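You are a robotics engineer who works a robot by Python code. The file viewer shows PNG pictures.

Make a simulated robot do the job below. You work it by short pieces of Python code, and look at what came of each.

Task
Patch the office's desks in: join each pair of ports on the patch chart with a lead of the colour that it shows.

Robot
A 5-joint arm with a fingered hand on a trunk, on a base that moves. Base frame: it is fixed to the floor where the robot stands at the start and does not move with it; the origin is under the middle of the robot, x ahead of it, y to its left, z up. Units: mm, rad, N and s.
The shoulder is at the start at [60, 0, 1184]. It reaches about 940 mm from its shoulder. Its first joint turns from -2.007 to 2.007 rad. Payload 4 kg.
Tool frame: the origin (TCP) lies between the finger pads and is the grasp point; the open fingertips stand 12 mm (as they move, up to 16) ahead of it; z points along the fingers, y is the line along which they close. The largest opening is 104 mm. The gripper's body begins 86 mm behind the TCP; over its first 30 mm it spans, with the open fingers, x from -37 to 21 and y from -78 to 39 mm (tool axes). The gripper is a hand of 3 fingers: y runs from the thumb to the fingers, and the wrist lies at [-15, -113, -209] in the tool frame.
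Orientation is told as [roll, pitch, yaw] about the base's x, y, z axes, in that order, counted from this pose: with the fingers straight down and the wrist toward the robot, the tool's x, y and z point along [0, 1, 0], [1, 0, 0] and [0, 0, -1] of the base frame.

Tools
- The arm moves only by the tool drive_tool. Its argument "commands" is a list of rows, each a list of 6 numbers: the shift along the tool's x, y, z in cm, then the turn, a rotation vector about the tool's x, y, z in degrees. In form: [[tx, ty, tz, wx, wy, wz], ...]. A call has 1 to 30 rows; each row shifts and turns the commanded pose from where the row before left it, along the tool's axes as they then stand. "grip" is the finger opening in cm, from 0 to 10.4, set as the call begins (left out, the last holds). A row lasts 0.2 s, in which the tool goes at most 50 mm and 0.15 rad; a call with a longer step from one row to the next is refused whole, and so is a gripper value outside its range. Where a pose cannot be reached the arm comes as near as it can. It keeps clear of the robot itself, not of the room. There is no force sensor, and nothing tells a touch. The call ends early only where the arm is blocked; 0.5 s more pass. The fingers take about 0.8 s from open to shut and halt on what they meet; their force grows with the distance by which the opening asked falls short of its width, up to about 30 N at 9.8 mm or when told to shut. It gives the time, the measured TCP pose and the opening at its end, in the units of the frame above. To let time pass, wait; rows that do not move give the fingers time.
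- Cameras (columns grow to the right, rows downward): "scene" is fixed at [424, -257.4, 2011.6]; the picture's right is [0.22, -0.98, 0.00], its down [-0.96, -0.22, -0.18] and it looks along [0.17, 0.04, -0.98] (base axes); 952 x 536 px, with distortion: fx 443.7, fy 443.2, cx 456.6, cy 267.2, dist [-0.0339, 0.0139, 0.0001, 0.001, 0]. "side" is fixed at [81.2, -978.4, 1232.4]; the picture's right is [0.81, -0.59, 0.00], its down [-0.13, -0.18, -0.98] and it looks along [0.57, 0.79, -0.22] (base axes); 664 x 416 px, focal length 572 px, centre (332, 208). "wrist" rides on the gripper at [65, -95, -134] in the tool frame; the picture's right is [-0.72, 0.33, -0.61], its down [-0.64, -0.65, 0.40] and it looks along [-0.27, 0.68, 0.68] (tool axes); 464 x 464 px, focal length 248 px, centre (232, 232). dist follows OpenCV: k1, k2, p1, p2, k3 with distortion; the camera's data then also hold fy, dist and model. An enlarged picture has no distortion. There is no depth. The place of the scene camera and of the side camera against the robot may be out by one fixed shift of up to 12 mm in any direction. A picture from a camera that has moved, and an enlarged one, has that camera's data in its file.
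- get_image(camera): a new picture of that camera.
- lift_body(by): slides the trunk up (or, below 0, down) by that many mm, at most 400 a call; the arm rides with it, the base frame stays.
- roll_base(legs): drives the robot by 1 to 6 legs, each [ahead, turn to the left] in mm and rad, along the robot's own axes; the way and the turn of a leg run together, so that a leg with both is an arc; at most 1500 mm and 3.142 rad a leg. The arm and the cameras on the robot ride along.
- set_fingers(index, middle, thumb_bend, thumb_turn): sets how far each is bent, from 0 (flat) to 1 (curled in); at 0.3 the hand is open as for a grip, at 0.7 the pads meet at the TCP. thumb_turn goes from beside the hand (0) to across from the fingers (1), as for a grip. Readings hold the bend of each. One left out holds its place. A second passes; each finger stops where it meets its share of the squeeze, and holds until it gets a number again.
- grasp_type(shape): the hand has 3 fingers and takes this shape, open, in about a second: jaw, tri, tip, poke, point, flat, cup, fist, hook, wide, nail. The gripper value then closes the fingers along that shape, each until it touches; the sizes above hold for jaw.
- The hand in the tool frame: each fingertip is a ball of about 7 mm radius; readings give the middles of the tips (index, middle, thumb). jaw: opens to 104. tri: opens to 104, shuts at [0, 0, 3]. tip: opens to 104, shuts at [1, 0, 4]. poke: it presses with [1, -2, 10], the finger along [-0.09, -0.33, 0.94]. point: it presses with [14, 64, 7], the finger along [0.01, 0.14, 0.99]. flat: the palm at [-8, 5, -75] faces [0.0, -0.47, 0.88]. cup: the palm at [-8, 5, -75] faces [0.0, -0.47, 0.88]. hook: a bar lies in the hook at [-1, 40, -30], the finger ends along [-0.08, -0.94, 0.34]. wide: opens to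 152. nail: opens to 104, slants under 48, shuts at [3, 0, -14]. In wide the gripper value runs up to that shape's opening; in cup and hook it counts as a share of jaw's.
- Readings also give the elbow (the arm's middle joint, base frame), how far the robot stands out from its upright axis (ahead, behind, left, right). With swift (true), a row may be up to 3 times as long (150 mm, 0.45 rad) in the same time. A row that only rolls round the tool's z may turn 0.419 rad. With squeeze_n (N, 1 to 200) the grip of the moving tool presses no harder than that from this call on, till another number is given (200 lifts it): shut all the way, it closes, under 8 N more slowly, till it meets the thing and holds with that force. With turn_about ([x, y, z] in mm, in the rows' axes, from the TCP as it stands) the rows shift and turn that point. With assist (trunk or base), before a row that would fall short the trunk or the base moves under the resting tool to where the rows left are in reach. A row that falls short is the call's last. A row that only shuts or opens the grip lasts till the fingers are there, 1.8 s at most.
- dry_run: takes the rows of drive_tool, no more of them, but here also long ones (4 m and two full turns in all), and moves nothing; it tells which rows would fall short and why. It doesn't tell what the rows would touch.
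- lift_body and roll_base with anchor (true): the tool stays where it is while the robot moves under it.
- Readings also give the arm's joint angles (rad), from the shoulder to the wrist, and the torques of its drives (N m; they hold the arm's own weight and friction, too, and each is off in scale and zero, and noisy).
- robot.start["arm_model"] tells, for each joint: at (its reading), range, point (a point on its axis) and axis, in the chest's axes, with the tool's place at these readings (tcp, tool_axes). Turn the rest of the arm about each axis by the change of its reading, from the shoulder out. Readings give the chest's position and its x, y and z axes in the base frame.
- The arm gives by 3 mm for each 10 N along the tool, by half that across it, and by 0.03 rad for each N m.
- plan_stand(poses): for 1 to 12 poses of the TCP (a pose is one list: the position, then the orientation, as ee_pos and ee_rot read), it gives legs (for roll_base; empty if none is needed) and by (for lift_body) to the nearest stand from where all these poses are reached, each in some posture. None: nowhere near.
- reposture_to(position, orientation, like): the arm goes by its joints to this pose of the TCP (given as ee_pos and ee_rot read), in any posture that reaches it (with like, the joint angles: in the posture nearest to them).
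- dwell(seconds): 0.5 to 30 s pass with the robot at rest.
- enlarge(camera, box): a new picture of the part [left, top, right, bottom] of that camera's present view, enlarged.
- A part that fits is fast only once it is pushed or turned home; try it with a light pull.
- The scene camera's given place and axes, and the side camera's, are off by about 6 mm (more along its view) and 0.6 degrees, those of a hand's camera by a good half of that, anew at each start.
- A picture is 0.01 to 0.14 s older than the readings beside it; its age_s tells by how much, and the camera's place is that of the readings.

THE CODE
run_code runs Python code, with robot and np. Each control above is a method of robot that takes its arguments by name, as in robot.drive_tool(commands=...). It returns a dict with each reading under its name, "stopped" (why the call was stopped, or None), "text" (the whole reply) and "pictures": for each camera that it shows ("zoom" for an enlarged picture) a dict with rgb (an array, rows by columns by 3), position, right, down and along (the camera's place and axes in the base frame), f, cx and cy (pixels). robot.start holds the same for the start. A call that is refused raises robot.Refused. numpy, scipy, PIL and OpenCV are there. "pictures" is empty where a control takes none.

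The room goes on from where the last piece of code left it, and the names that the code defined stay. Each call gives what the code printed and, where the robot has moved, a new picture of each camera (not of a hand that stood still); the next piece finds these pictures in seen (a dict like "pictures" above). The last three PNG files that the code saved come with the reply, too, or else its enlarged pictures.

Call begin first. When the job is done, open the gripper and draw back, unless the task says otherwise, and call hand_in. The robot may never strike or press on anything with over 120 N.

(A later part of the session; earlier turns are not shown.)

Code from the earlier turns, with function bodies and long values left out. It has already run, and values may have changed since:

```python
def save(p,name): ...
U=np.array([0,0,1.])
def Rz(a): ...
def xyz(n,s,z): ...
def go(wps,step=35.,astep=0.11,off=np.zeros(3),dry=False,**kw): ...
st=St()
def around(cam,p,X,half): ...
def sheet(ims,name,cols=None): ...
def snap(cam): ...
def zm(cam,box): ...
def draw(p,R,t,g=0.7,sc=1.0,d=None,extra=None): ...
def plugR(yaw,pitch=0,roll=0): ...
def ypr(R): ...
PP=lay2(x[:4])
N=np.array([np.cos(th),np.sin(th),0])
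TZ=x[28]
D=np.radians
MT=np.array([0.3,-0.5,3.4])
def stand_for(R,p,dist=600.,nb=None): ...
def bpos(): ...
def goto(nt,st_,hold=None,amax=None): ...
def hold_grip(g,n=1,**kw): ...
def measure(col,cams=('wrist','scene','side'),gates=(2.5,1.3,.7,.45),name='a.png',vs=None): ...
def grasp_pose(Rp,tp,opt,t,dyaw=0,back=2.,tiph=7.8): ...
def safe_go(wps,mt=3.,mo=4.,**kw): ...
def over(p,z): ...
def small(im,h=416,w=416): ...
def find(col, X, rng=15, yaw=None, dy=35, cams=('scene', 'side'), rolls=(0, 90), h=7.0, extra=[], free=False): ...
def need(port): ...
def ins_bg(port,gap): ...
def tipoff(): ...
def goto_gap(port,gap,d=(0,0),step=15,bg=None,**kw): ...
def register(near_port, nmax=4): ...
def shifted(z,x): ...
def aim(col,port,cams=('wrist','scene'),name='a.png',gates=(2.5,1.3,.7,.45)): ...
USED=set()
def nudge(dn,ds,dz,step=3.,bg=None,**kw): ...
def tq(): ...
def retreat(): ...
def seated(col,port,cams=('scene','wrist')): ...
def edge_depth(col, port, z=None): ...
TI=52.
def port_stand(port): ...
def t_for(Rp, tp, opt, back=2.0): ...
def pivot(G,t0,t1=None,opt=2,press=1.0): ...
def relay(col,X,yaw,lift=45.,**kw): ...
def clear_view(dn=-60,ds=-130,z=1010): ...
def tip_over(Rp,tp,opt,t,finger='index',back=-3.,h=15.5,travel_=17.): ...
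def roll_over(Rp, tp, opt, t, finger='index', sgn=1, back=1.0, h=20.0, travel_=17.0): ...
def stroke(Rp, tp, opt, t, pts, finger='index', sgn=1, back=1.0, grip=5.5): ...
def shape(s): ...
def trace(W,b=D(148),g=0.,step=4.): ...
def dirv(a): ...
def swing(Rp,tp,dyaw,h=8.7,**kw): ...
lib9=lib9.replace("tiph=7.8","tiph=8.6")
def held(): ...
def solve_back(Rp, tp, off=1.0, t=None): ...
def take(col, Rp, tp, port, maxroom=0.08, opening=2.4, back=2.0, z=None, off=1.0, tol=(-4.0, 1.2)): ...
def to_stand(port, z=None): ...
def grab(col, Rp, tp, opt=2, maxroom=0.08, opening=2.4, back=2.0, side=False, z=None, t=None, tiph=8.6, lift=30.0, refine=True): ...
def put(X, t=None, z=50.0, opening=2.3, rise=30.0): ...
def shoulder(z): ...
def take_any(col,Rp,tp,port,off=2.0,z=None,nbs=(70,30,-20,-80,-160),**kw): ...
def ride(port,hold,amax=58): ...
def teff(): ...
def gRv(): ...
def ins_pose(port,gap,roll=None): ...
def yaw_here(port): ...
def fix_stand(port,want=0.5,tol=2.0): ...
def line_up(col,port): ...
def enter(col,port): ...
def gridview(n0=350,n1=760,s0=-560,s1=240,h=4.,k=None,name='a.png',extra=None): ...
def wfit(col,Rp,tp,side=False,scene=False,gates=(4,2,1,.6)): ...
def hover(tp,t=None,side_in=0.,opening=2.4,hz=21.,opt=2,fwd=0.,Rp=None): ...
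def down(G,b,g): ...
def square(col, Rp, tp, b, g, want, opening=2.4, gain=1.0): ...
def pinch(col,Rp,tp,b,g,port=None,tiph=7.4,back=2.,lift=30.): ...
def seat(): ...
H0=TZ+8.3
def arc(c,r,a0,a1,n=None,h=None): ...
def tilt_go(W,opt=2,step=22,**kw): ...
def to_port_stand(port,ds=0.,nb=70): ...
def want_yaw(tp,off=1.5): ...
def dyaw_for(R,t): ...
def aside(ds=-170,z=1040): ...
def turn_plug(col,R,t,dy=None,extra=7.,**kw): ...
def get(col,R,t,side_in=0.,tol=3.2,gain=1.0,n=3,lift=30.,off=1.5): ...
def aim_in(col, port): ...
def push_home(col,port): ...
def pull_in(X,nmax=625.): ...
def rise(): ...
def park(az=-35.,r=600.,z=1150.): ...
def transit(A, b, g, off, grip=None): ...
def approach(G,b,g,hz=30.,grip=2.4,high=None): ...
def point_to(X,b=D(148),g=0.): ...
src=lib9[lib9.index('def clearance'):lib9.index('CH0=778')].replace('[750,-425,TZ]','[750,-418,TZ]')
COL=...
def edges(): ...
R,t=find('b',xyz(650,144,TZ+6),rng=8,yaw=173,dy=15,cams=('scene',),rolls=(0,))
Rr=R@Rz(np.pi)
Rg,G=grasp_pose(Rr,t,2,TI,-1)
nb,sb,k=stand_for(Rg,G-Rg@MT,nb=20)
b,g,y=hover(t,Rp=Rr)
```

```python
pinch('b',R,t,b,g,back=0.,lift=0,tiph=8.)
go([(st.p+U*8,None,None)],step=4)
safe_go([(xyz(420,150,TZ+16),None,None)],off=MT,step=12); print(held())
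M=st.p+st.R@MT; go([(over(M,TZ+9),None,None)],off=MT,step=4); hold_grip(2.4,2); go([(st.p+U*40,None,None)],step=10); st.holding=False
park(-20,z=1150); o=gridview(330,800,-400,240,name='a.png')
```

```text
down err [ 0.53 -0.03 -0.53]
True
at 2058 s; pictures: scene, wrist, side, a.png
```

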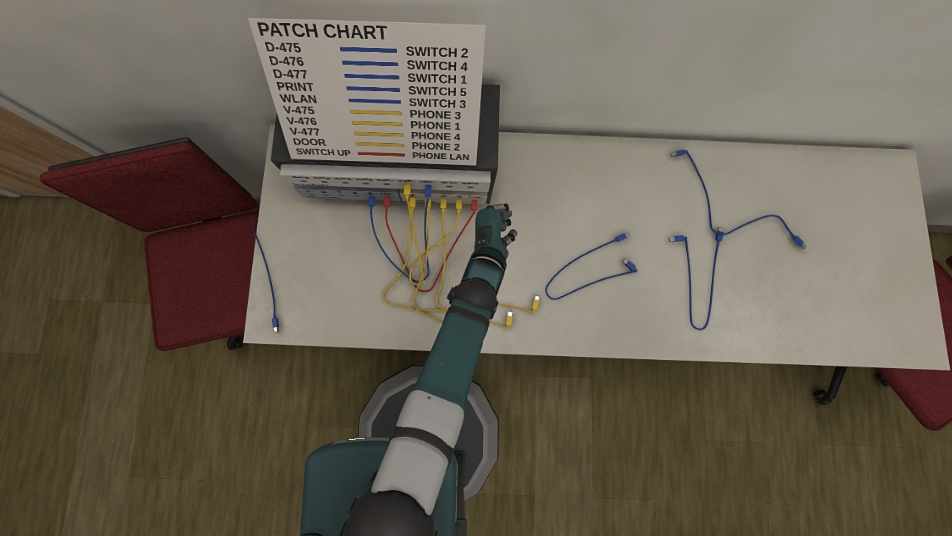

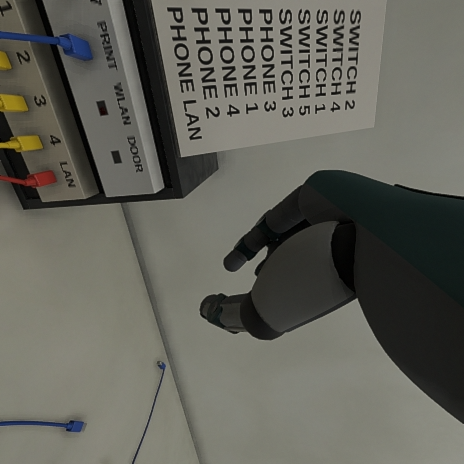

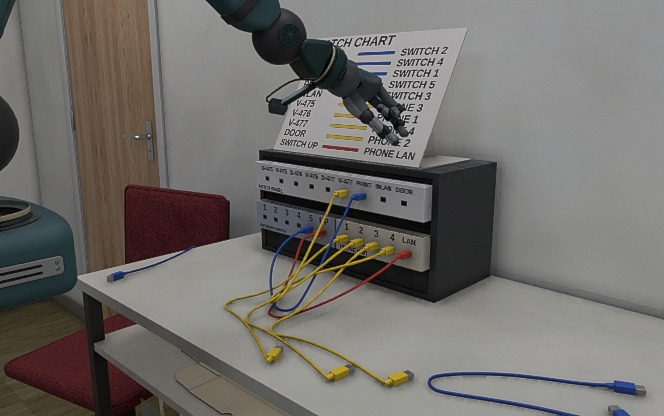

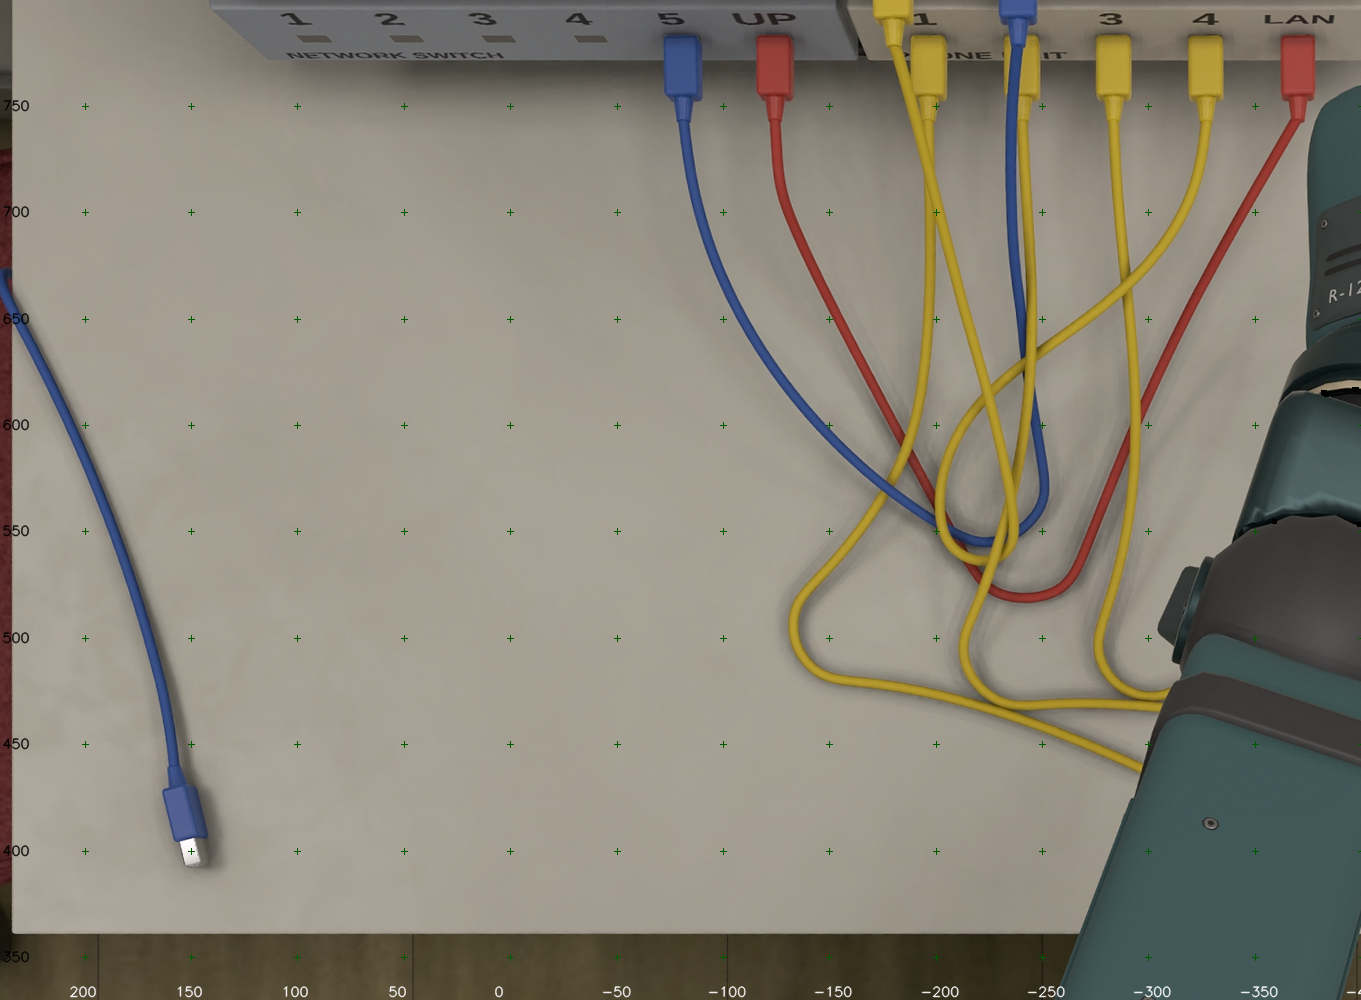

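```python
R,t=find('b',xyz(418,153,TZ+7),rng=10,yaw=195,dy=15,cams=('scene','side'),rolls=(0,45,90),free=True)
sheet(st.fims+[small(zm('side',(70,200,270,325)),360,570)],'a.png')
Rr=plugR(D(ypr(R)[0]+180)); Rg,G=grasp_pose(Rr,t,2,TI,-1); print([ (nb,)+stand_for(Rg,G-Rg@MT,nb=nb)[1:] for nb in (20,-20,-60)])
```

```text
found b [417.39 151.49 827.56] ypr [-165.76   -0.91   89.17] det 0.95 n [167, 173] score 306
[(20, np.float64(-314.097379389788), np.float64(380.3700489844472)), (-20, np.float64(-375.58885609839575), np.float64(453.72672358059583)), (-60, np.float64(-437.0803328070034), np.float64(527.0833981767445))]
at 2058 s; pictures: a.png
```

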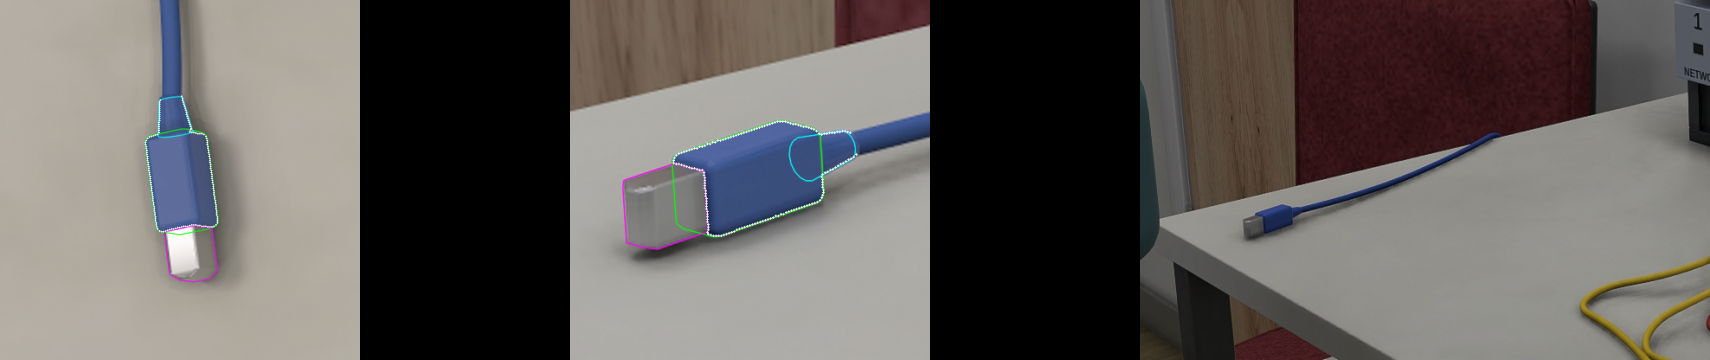

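```python
park(0,z=1120); goto(15,-322); shoulder(1260); print(bpos())
b,g,y=hover(t,Rp=Rr); st.pims=[small(draw(around('wrist',snap('wrist'),t,45),R,t))]
pinch('b',R,t,b,g,back=2.,lift=0,tiph=7.6); print(st.tips[[0,2]])
go([(st.p+U*25,None,None)],step=8); measure('b',cams=('wrist','scene'),name=None); c=st.gR.T@((st.tips[0]+st.tips[2])/2-st.gt); print(c); sheet(st.pims+st.ims,'a.png')
```

```text
(np.float64(13.299448772053447), np.float64(-322.95506601129443), np.float64(0.00479655331617268))
hand yaw 13.0
down err [-0.2   0.39  0.86]
[[  0.9   5.7   5.1]
 [ -1.7 -16.    3.5]]
plug [417.2 149.6 851.6] ypr [-165.    -3.3   91.6] in tool [ 2.1 -0.3  2.4] ([103, 87], [0.11, 0.18])
[-2.08 -0.01 -1.77]
at 2085 s; pictures: scene, wrist, side, a.png
```

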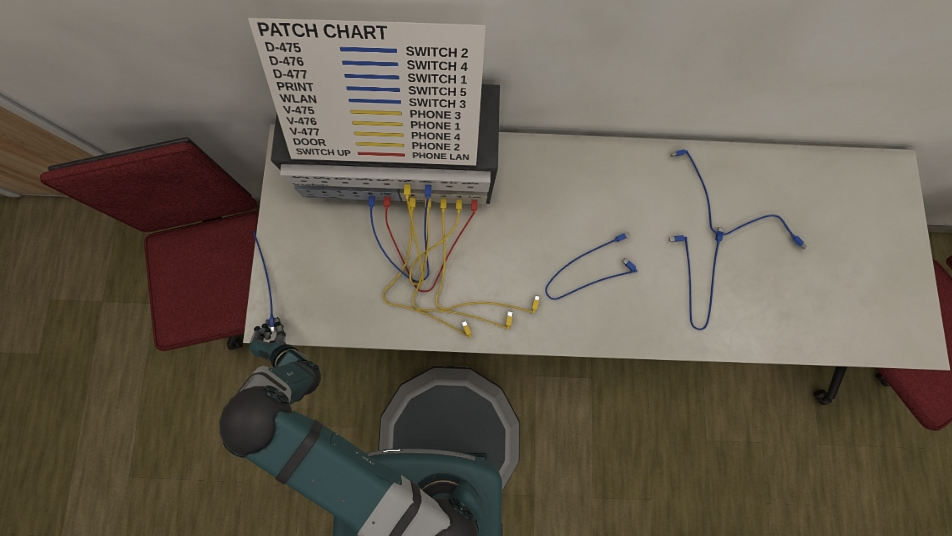

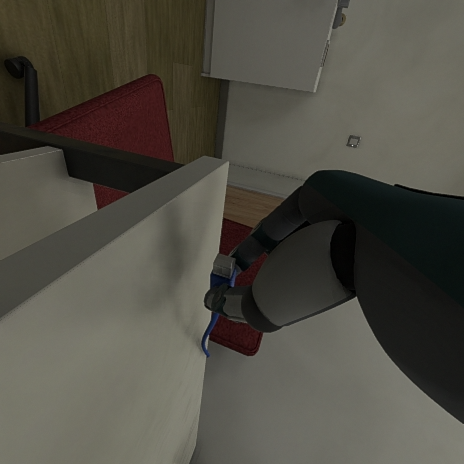

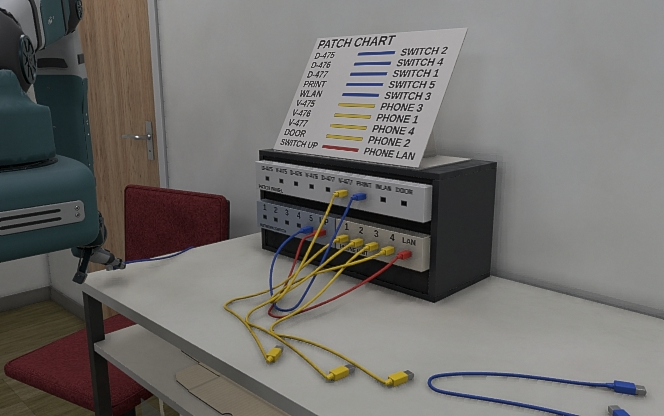

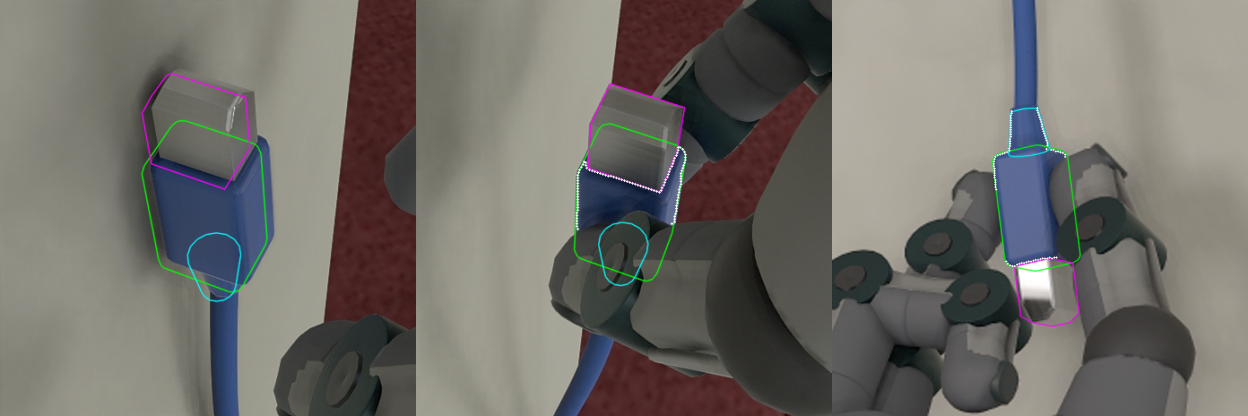

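```python
tilt_go([(440,145,120,32),(490,135,260,8),(520,110,420,-8),(530,90,600,-12)],step=20)
print(st.tips[[0,2]]); save(zm('side',(60,60,480,323)),'c.png'); save(around('wrist',snap('wrist'),st.p,50),'b.png')
```

```text
[[  1.    8.9   4.3]
 [  0.3 -12.7   2.7]]
at 2092 s; pictures: scene, wrist, side, c.png, b.png
```

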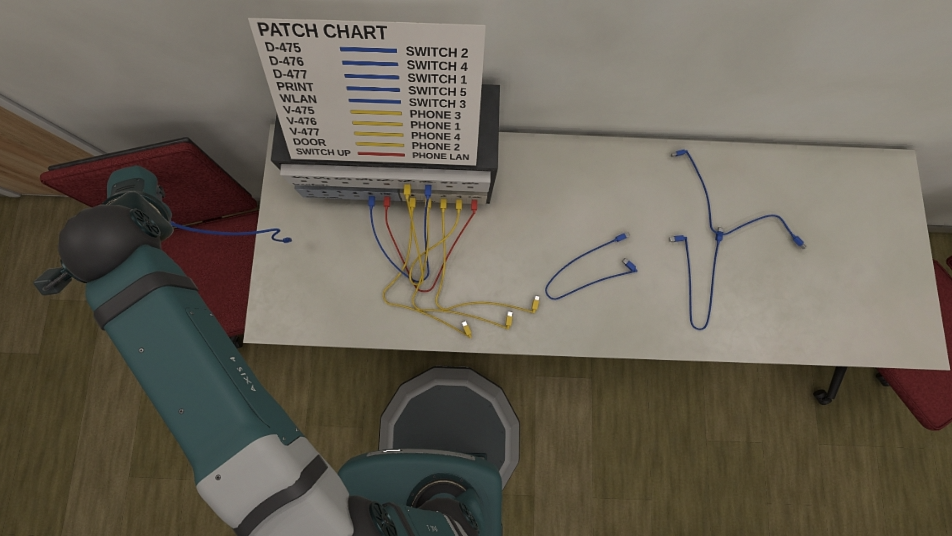

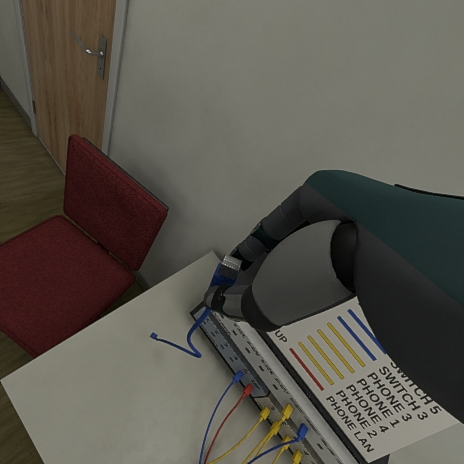

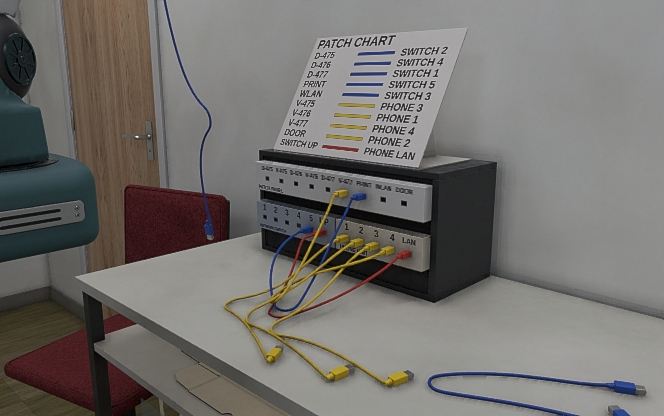

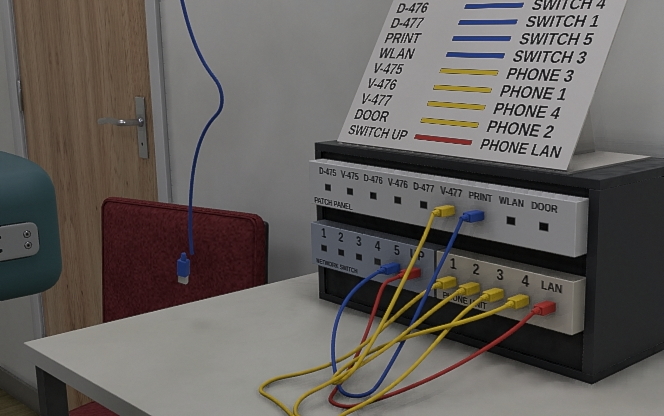

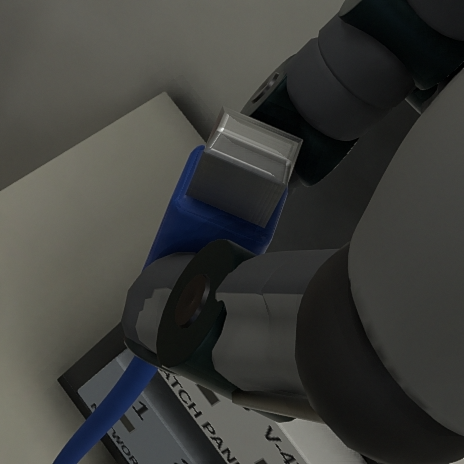

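```python
tilt_go([(470,100,540,-12),(480,95,470,-10),(530,35,300,2),(478,18,150,26),(432,10,40,48)],step=22)
M=st.p+st.R@MT; go([(over(M-5*N,TZ+10),None,None)],off=MT,step=6); print(st.tips[[0,2]])
hold_grip(2.6,2); go([(st.p+U*40,None,None)],step=10); st.holding=False
park(-20,z=1150); o=gridview(330,800,-400,240,name='a.png')
```

```text
[[  1.3   9.1   5.1]
 [  0.3 -12.7   2.7]]
at 2115 s; pictures: scene, wrist, side, a.png
```

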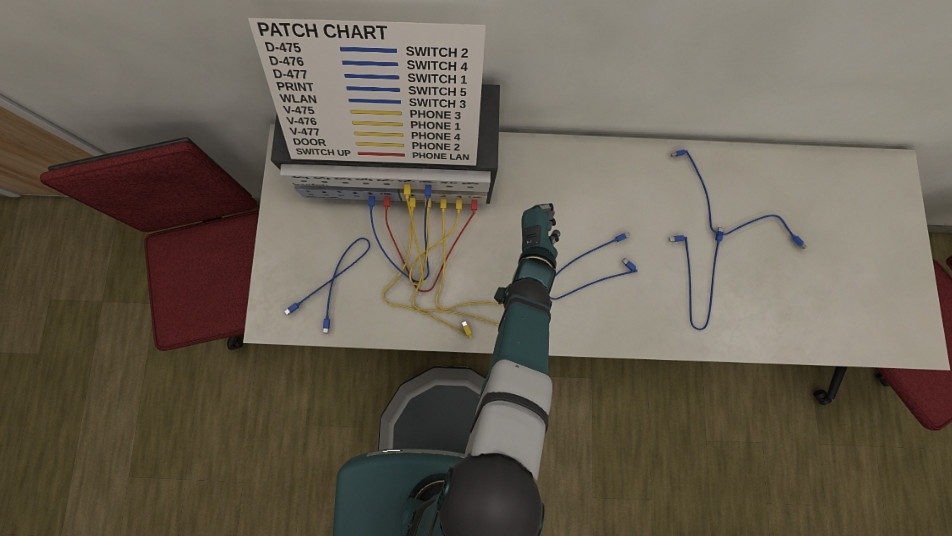

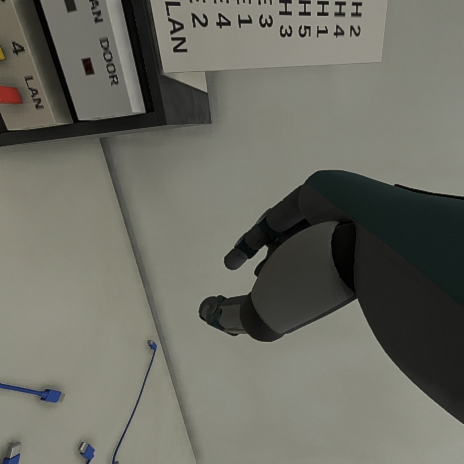

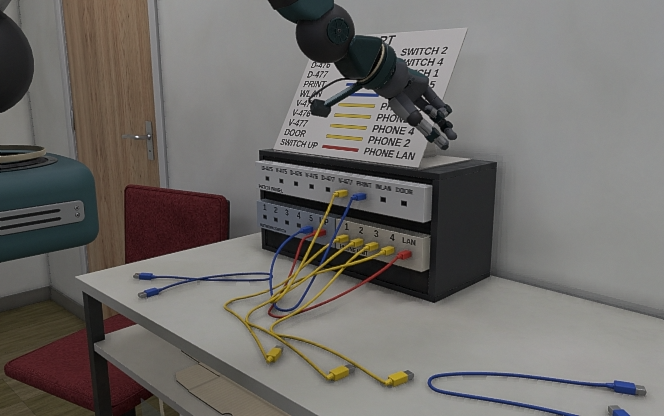

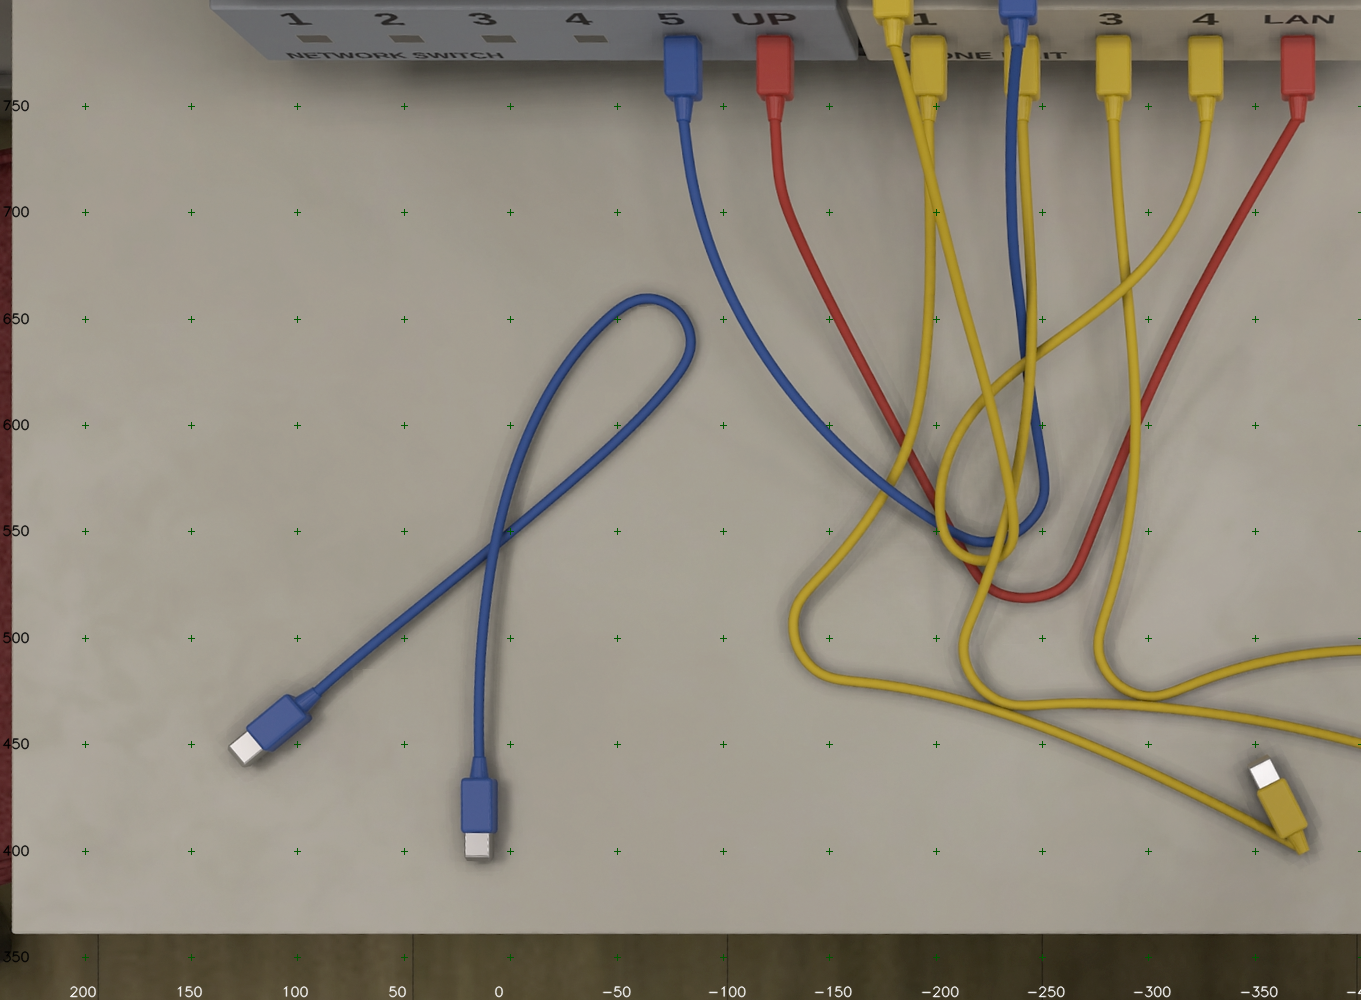

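```python
shoulder(1180)
trace(arc((640,-65),212,142,82),step=6,b=D(144))
trace(arc((640,-65),192,162,103),step=6,b=D(144))
park(-10,z=1150); o=gridview(330,800,-400,240,name='a.png')
```

```text
down err [-0.25  1.29  0.32]
down err [0.52 0.92 1.51]
at 2162 s; pictures: scene, wrist, side, a.png
```

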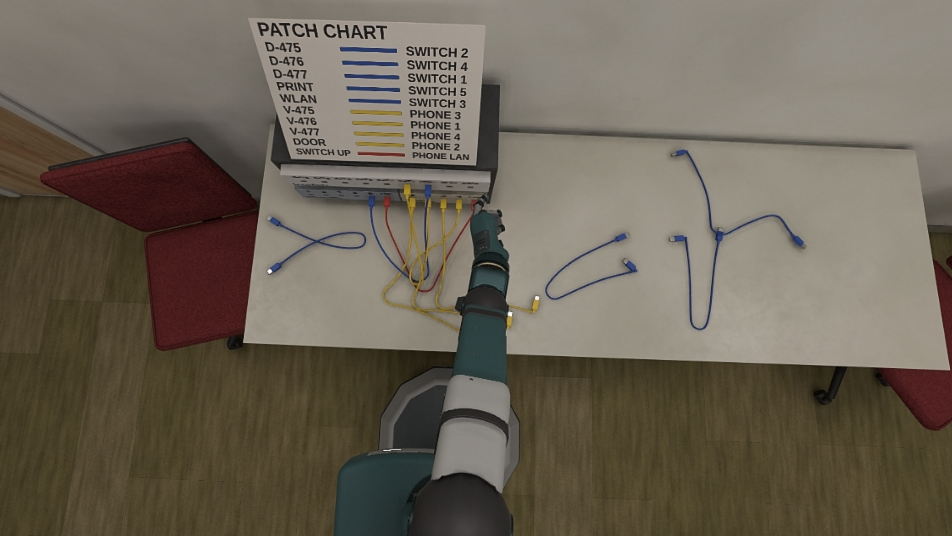

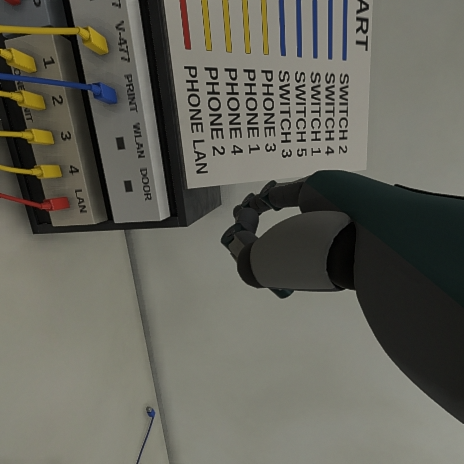

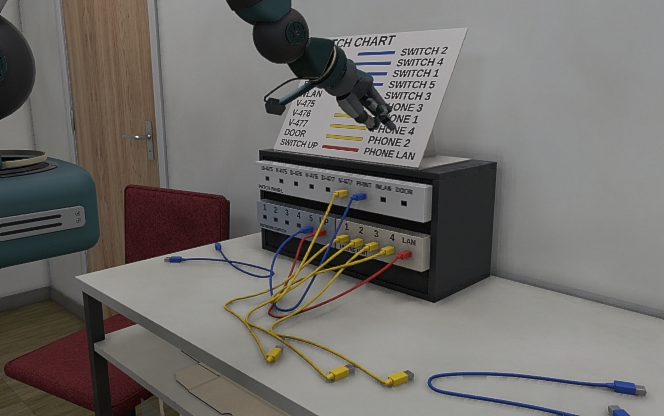

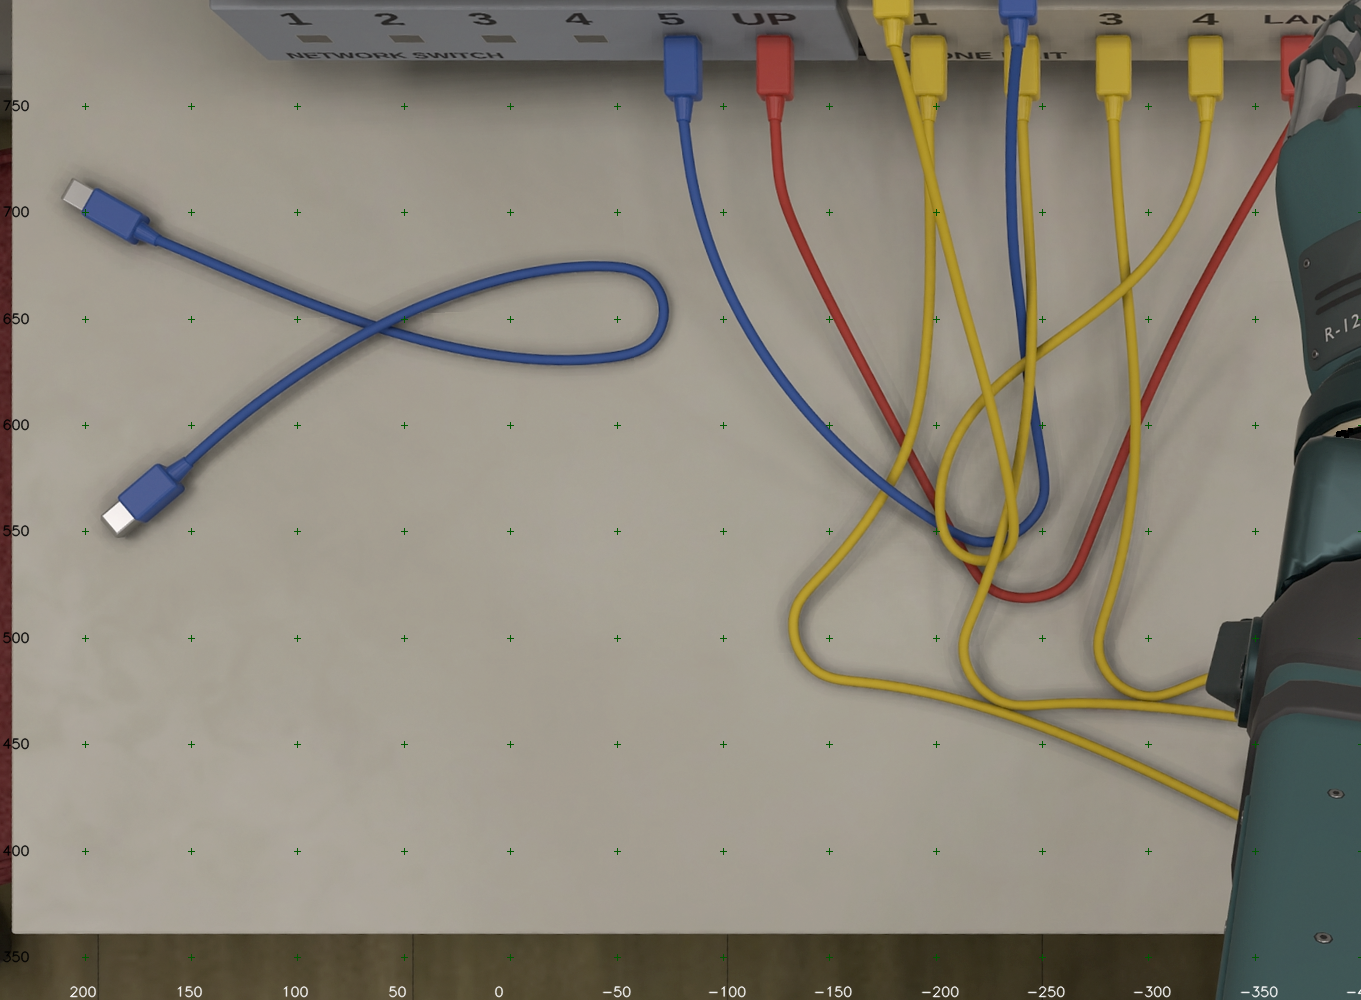

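```python
trace([xyz(652,-50,H0),xyz(630,-72,H0),xyz(560,-88,H0),xyz(480,-88,H0),xyz(415,-68,H0),xyz(400,-35,H0)],step=6)
park(-10,z=1150); o=gridview(330,800,-400,240,name='a.png')
```

```text
down err [ 0.31 -0.01 -0.17]
at 2189 s; pictures: scene, wrist, side, a.png
```

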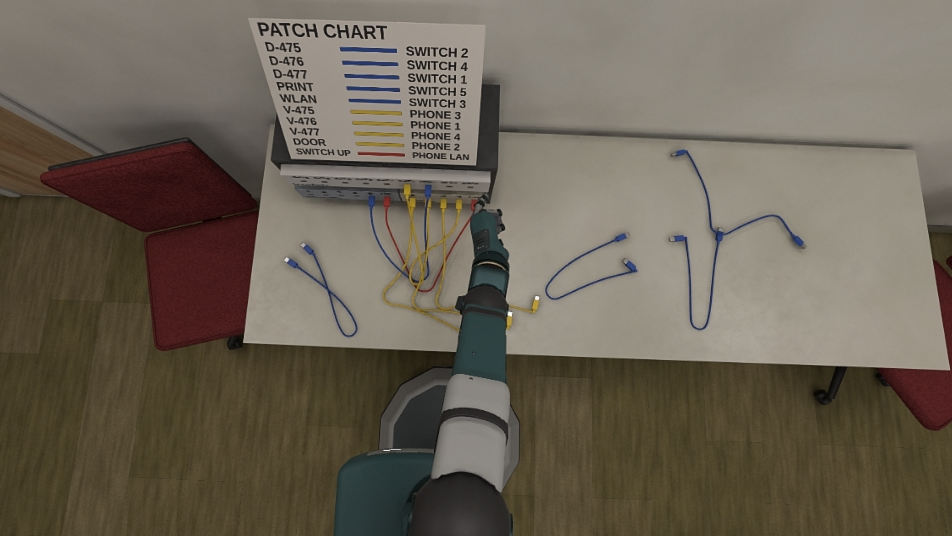

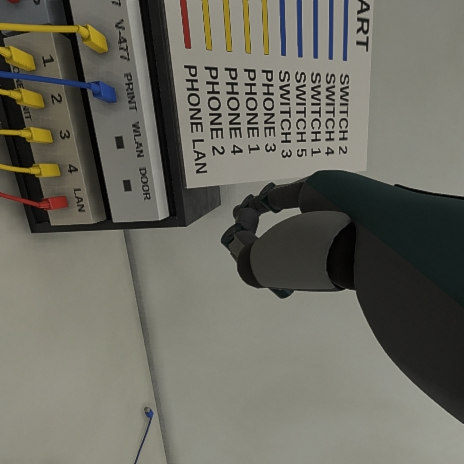

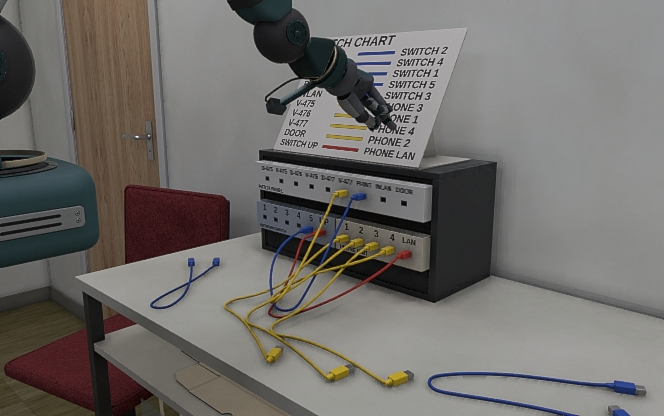

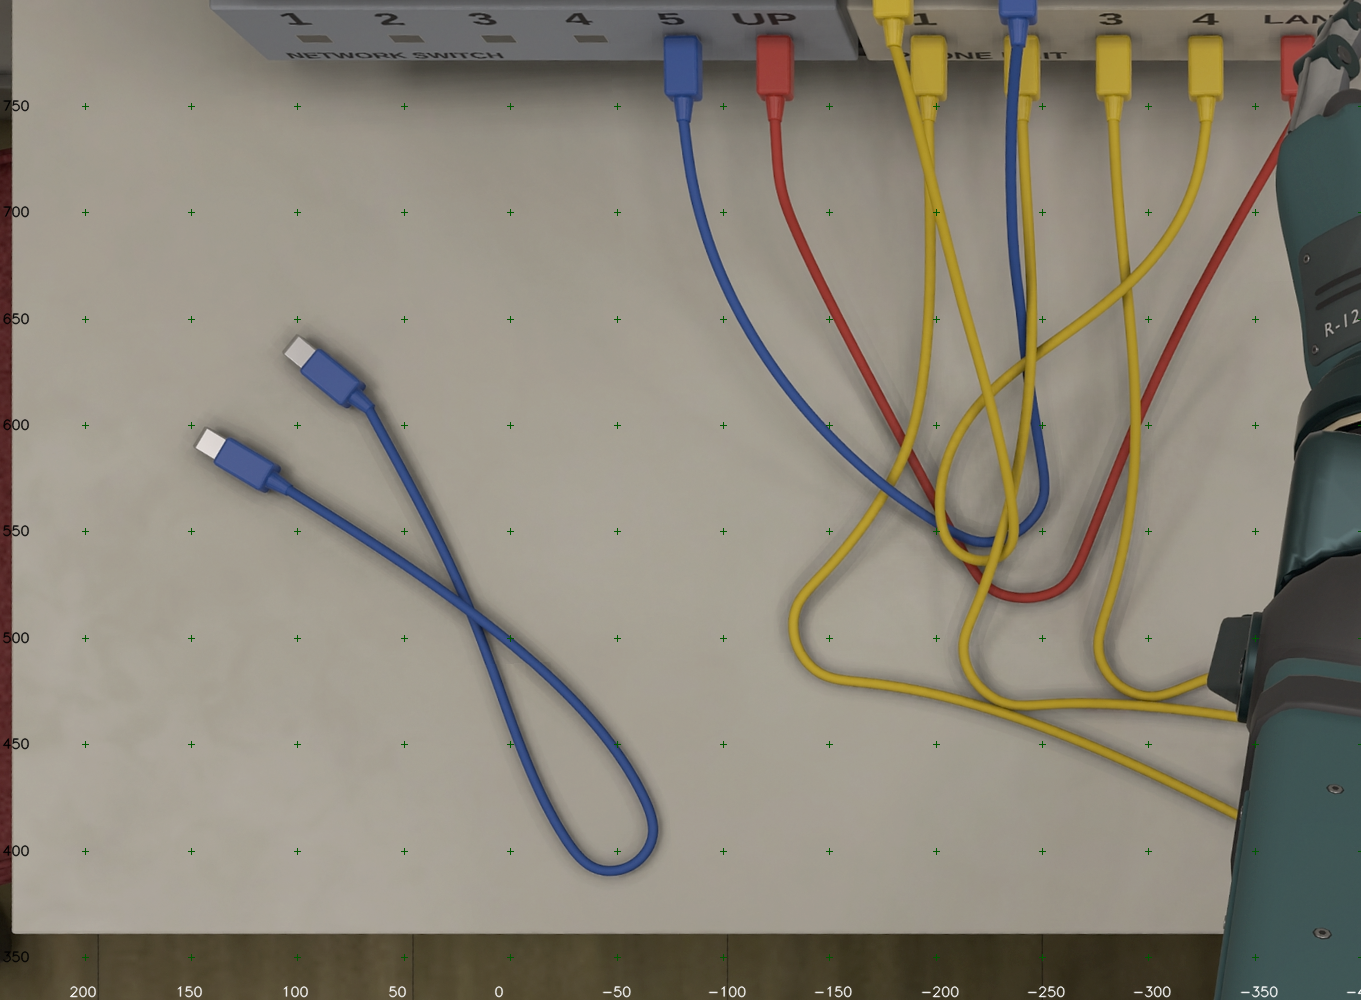

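```python
trace(arc((405,-48),207,35,3),step=6,b=D(144))
trace(arc((405,-48),190,47,24),step=6,b=D(144))
trace([xyz(410,-48,H0),xyz(408,80,H0)],step=6)
park(-10,z=1150); to_port_stand('S1'); park(0,z=1150)
o=gridview(330,800,-400,240,name='a.png')
```

```text
down err [0.79 0.33 0.37]
down err [-1.19  0.54  2.03]
down err [ 2.24 -0.12 -3.11]
base [  71.5  -502.82   -0.  ]
at 2256 s; pictures: scene, wrist, side, a.png
```

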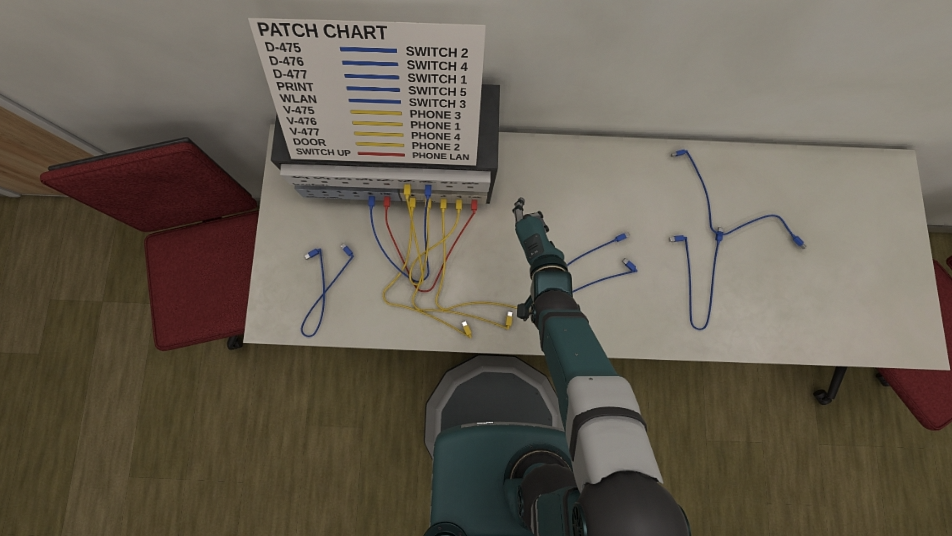

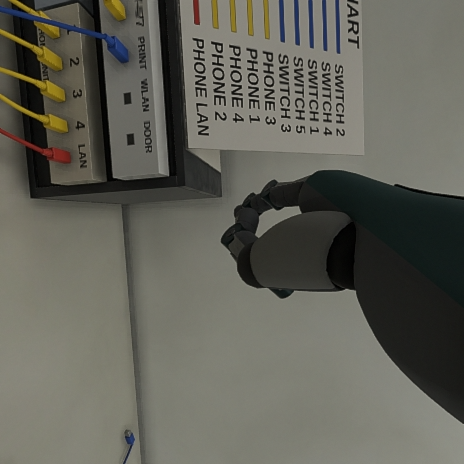

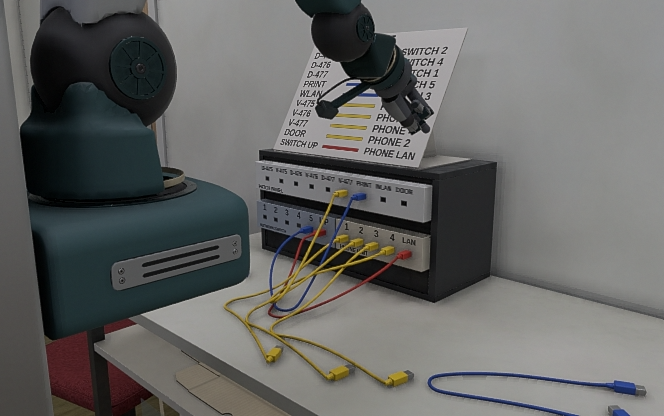

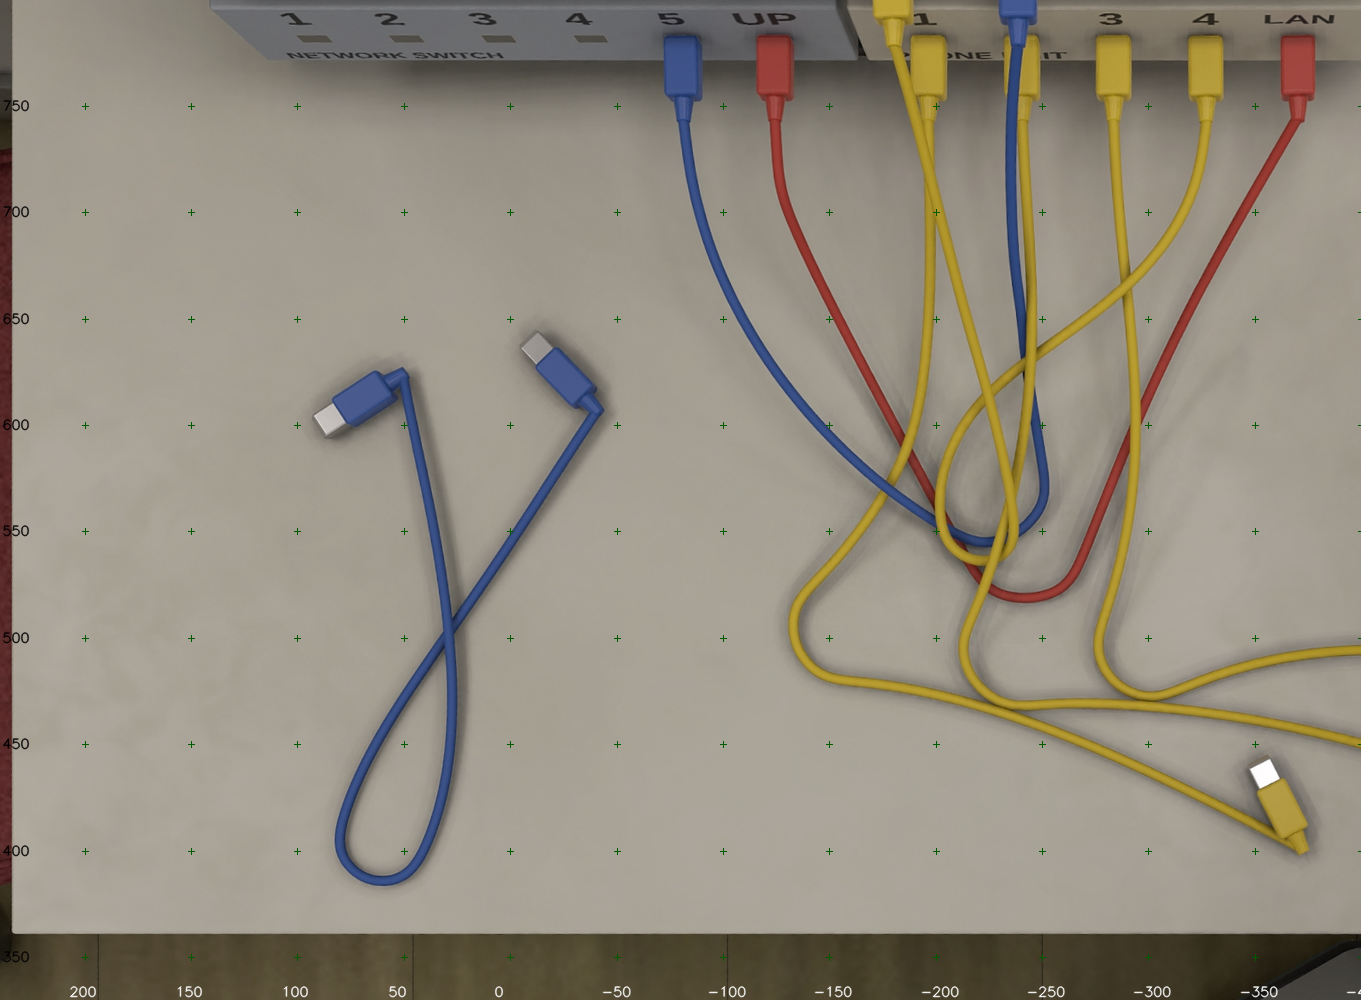

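```python
shoulder(1080)
R,t=find('b',xyz(613,68,TZ+6),rng=10,yaw=122,dy=15,cams=('scene',),rolls=(0,90)); sheet(st.fims,'b.png')
R,t=turn_plug('b',R,t,extra=12,b=D(140)); print(want_yaw(t)); o=gridview(330,800,-200,240,name='a.png')
```

```text
found b [612.13  67.62 825.91] ypr [122.96  -0.01  -0.  ] det 0.88 n [150] score 131
swing by -116
down err [0.01 0.32 0.39]
found b [645.35  43.02 825.9 ] ypr [ 8.47 -0.04  1.28] det 0.93 n [161] score 147
6.457403083552512
at 2283 s; pictures: scene, wrist, side, b.png, a.png
```

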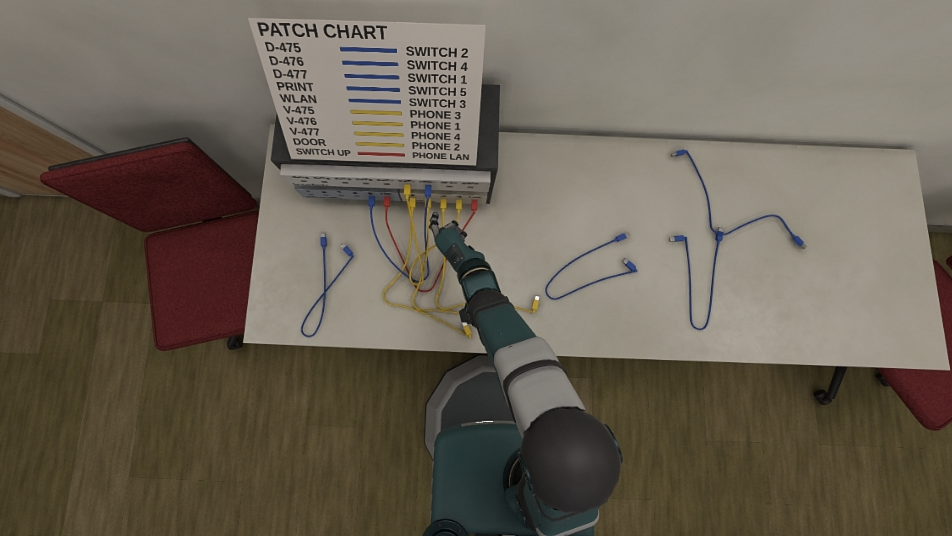

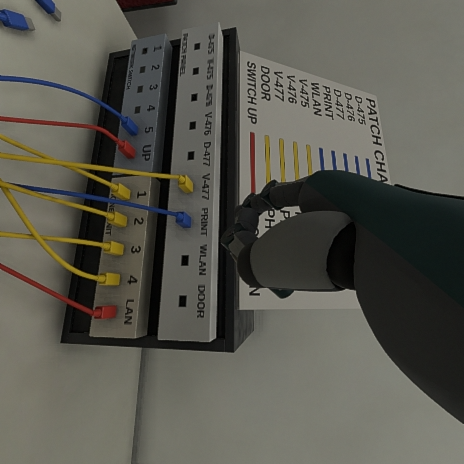

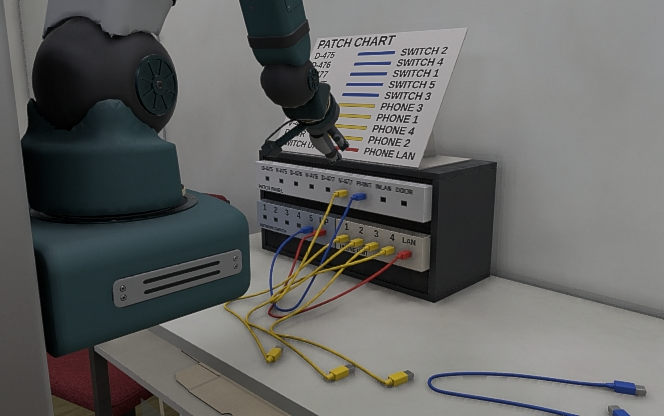

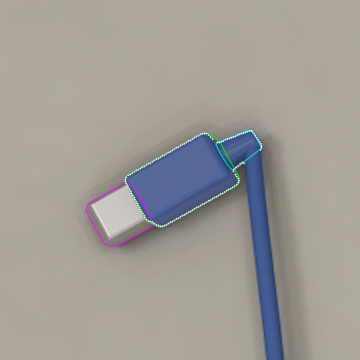

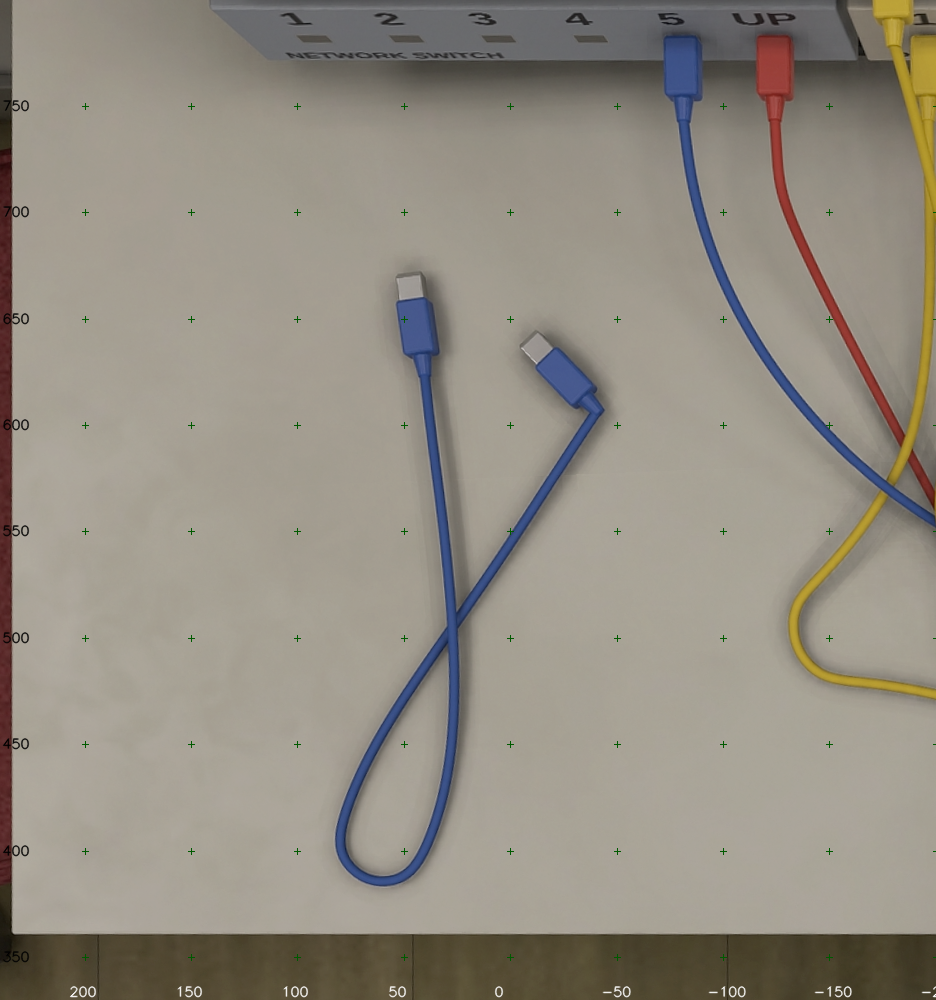

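```python
get('b',R,t); assert seat()[1]<3.3
tilt_go([(660,52,80,TI),(685,60,108,TI)],step=14)
line_up('b','S1'); seat(); sheet(st.ims,'a.png')
```

```text
hand yaw 5.0
wfit [646.11  44.89 825.72] [ 7.92 -0.4  -0.67] [167]
down err [ 0.26 -0.32  0.06]
plug [644.9  43.2 855. ] ypr [ 6.3 -0.8 -0.2] in tool [ 0.6 -0.   5.5] ([86, 73], [0.21, 0.11])
seat: along -1.5, over the middle 0.7, skew 1.4, t_eff 51.1
seat: along -1.5, over the middle 0.7, skew 1.4, t_eff 51.1
tip [-11.58   0.8    2.28] ypr [ 4.  -3.8 -0.3] reg 3 ([99, 95], [0.11, 0.13])
t_eff 47.0; yaw at port from here 3.9, best 0.5, stand s -436, reach 632
tip [-12.21  -2.36   4.69] ypr [-1.2 -8.5 -0.5] reg 3 ([102, 90], [0.11, 0.16])
tip [-4.01  1.08  0.86] ypr [-0.2 -9.1 -0.6] reg 3 ([94, 94], [0.11, 0.12])
tip [-2.14  0.04 -0.39] ypr [-0.2 -9.2 -1. ] reg 3 ([95, 105], [0.1, 0.12])
tip [-2.18  0.28  0.55] ypr [-0.3 -9.3 -1. ] reg 3 ([99, 102], [0.1, 0.13])
seat: along -1.6, over the middle 1.8, skew 1.8, t_eff 42.9
at 2323 s; pictures: scene, wrist, side, b.png, a.png
```

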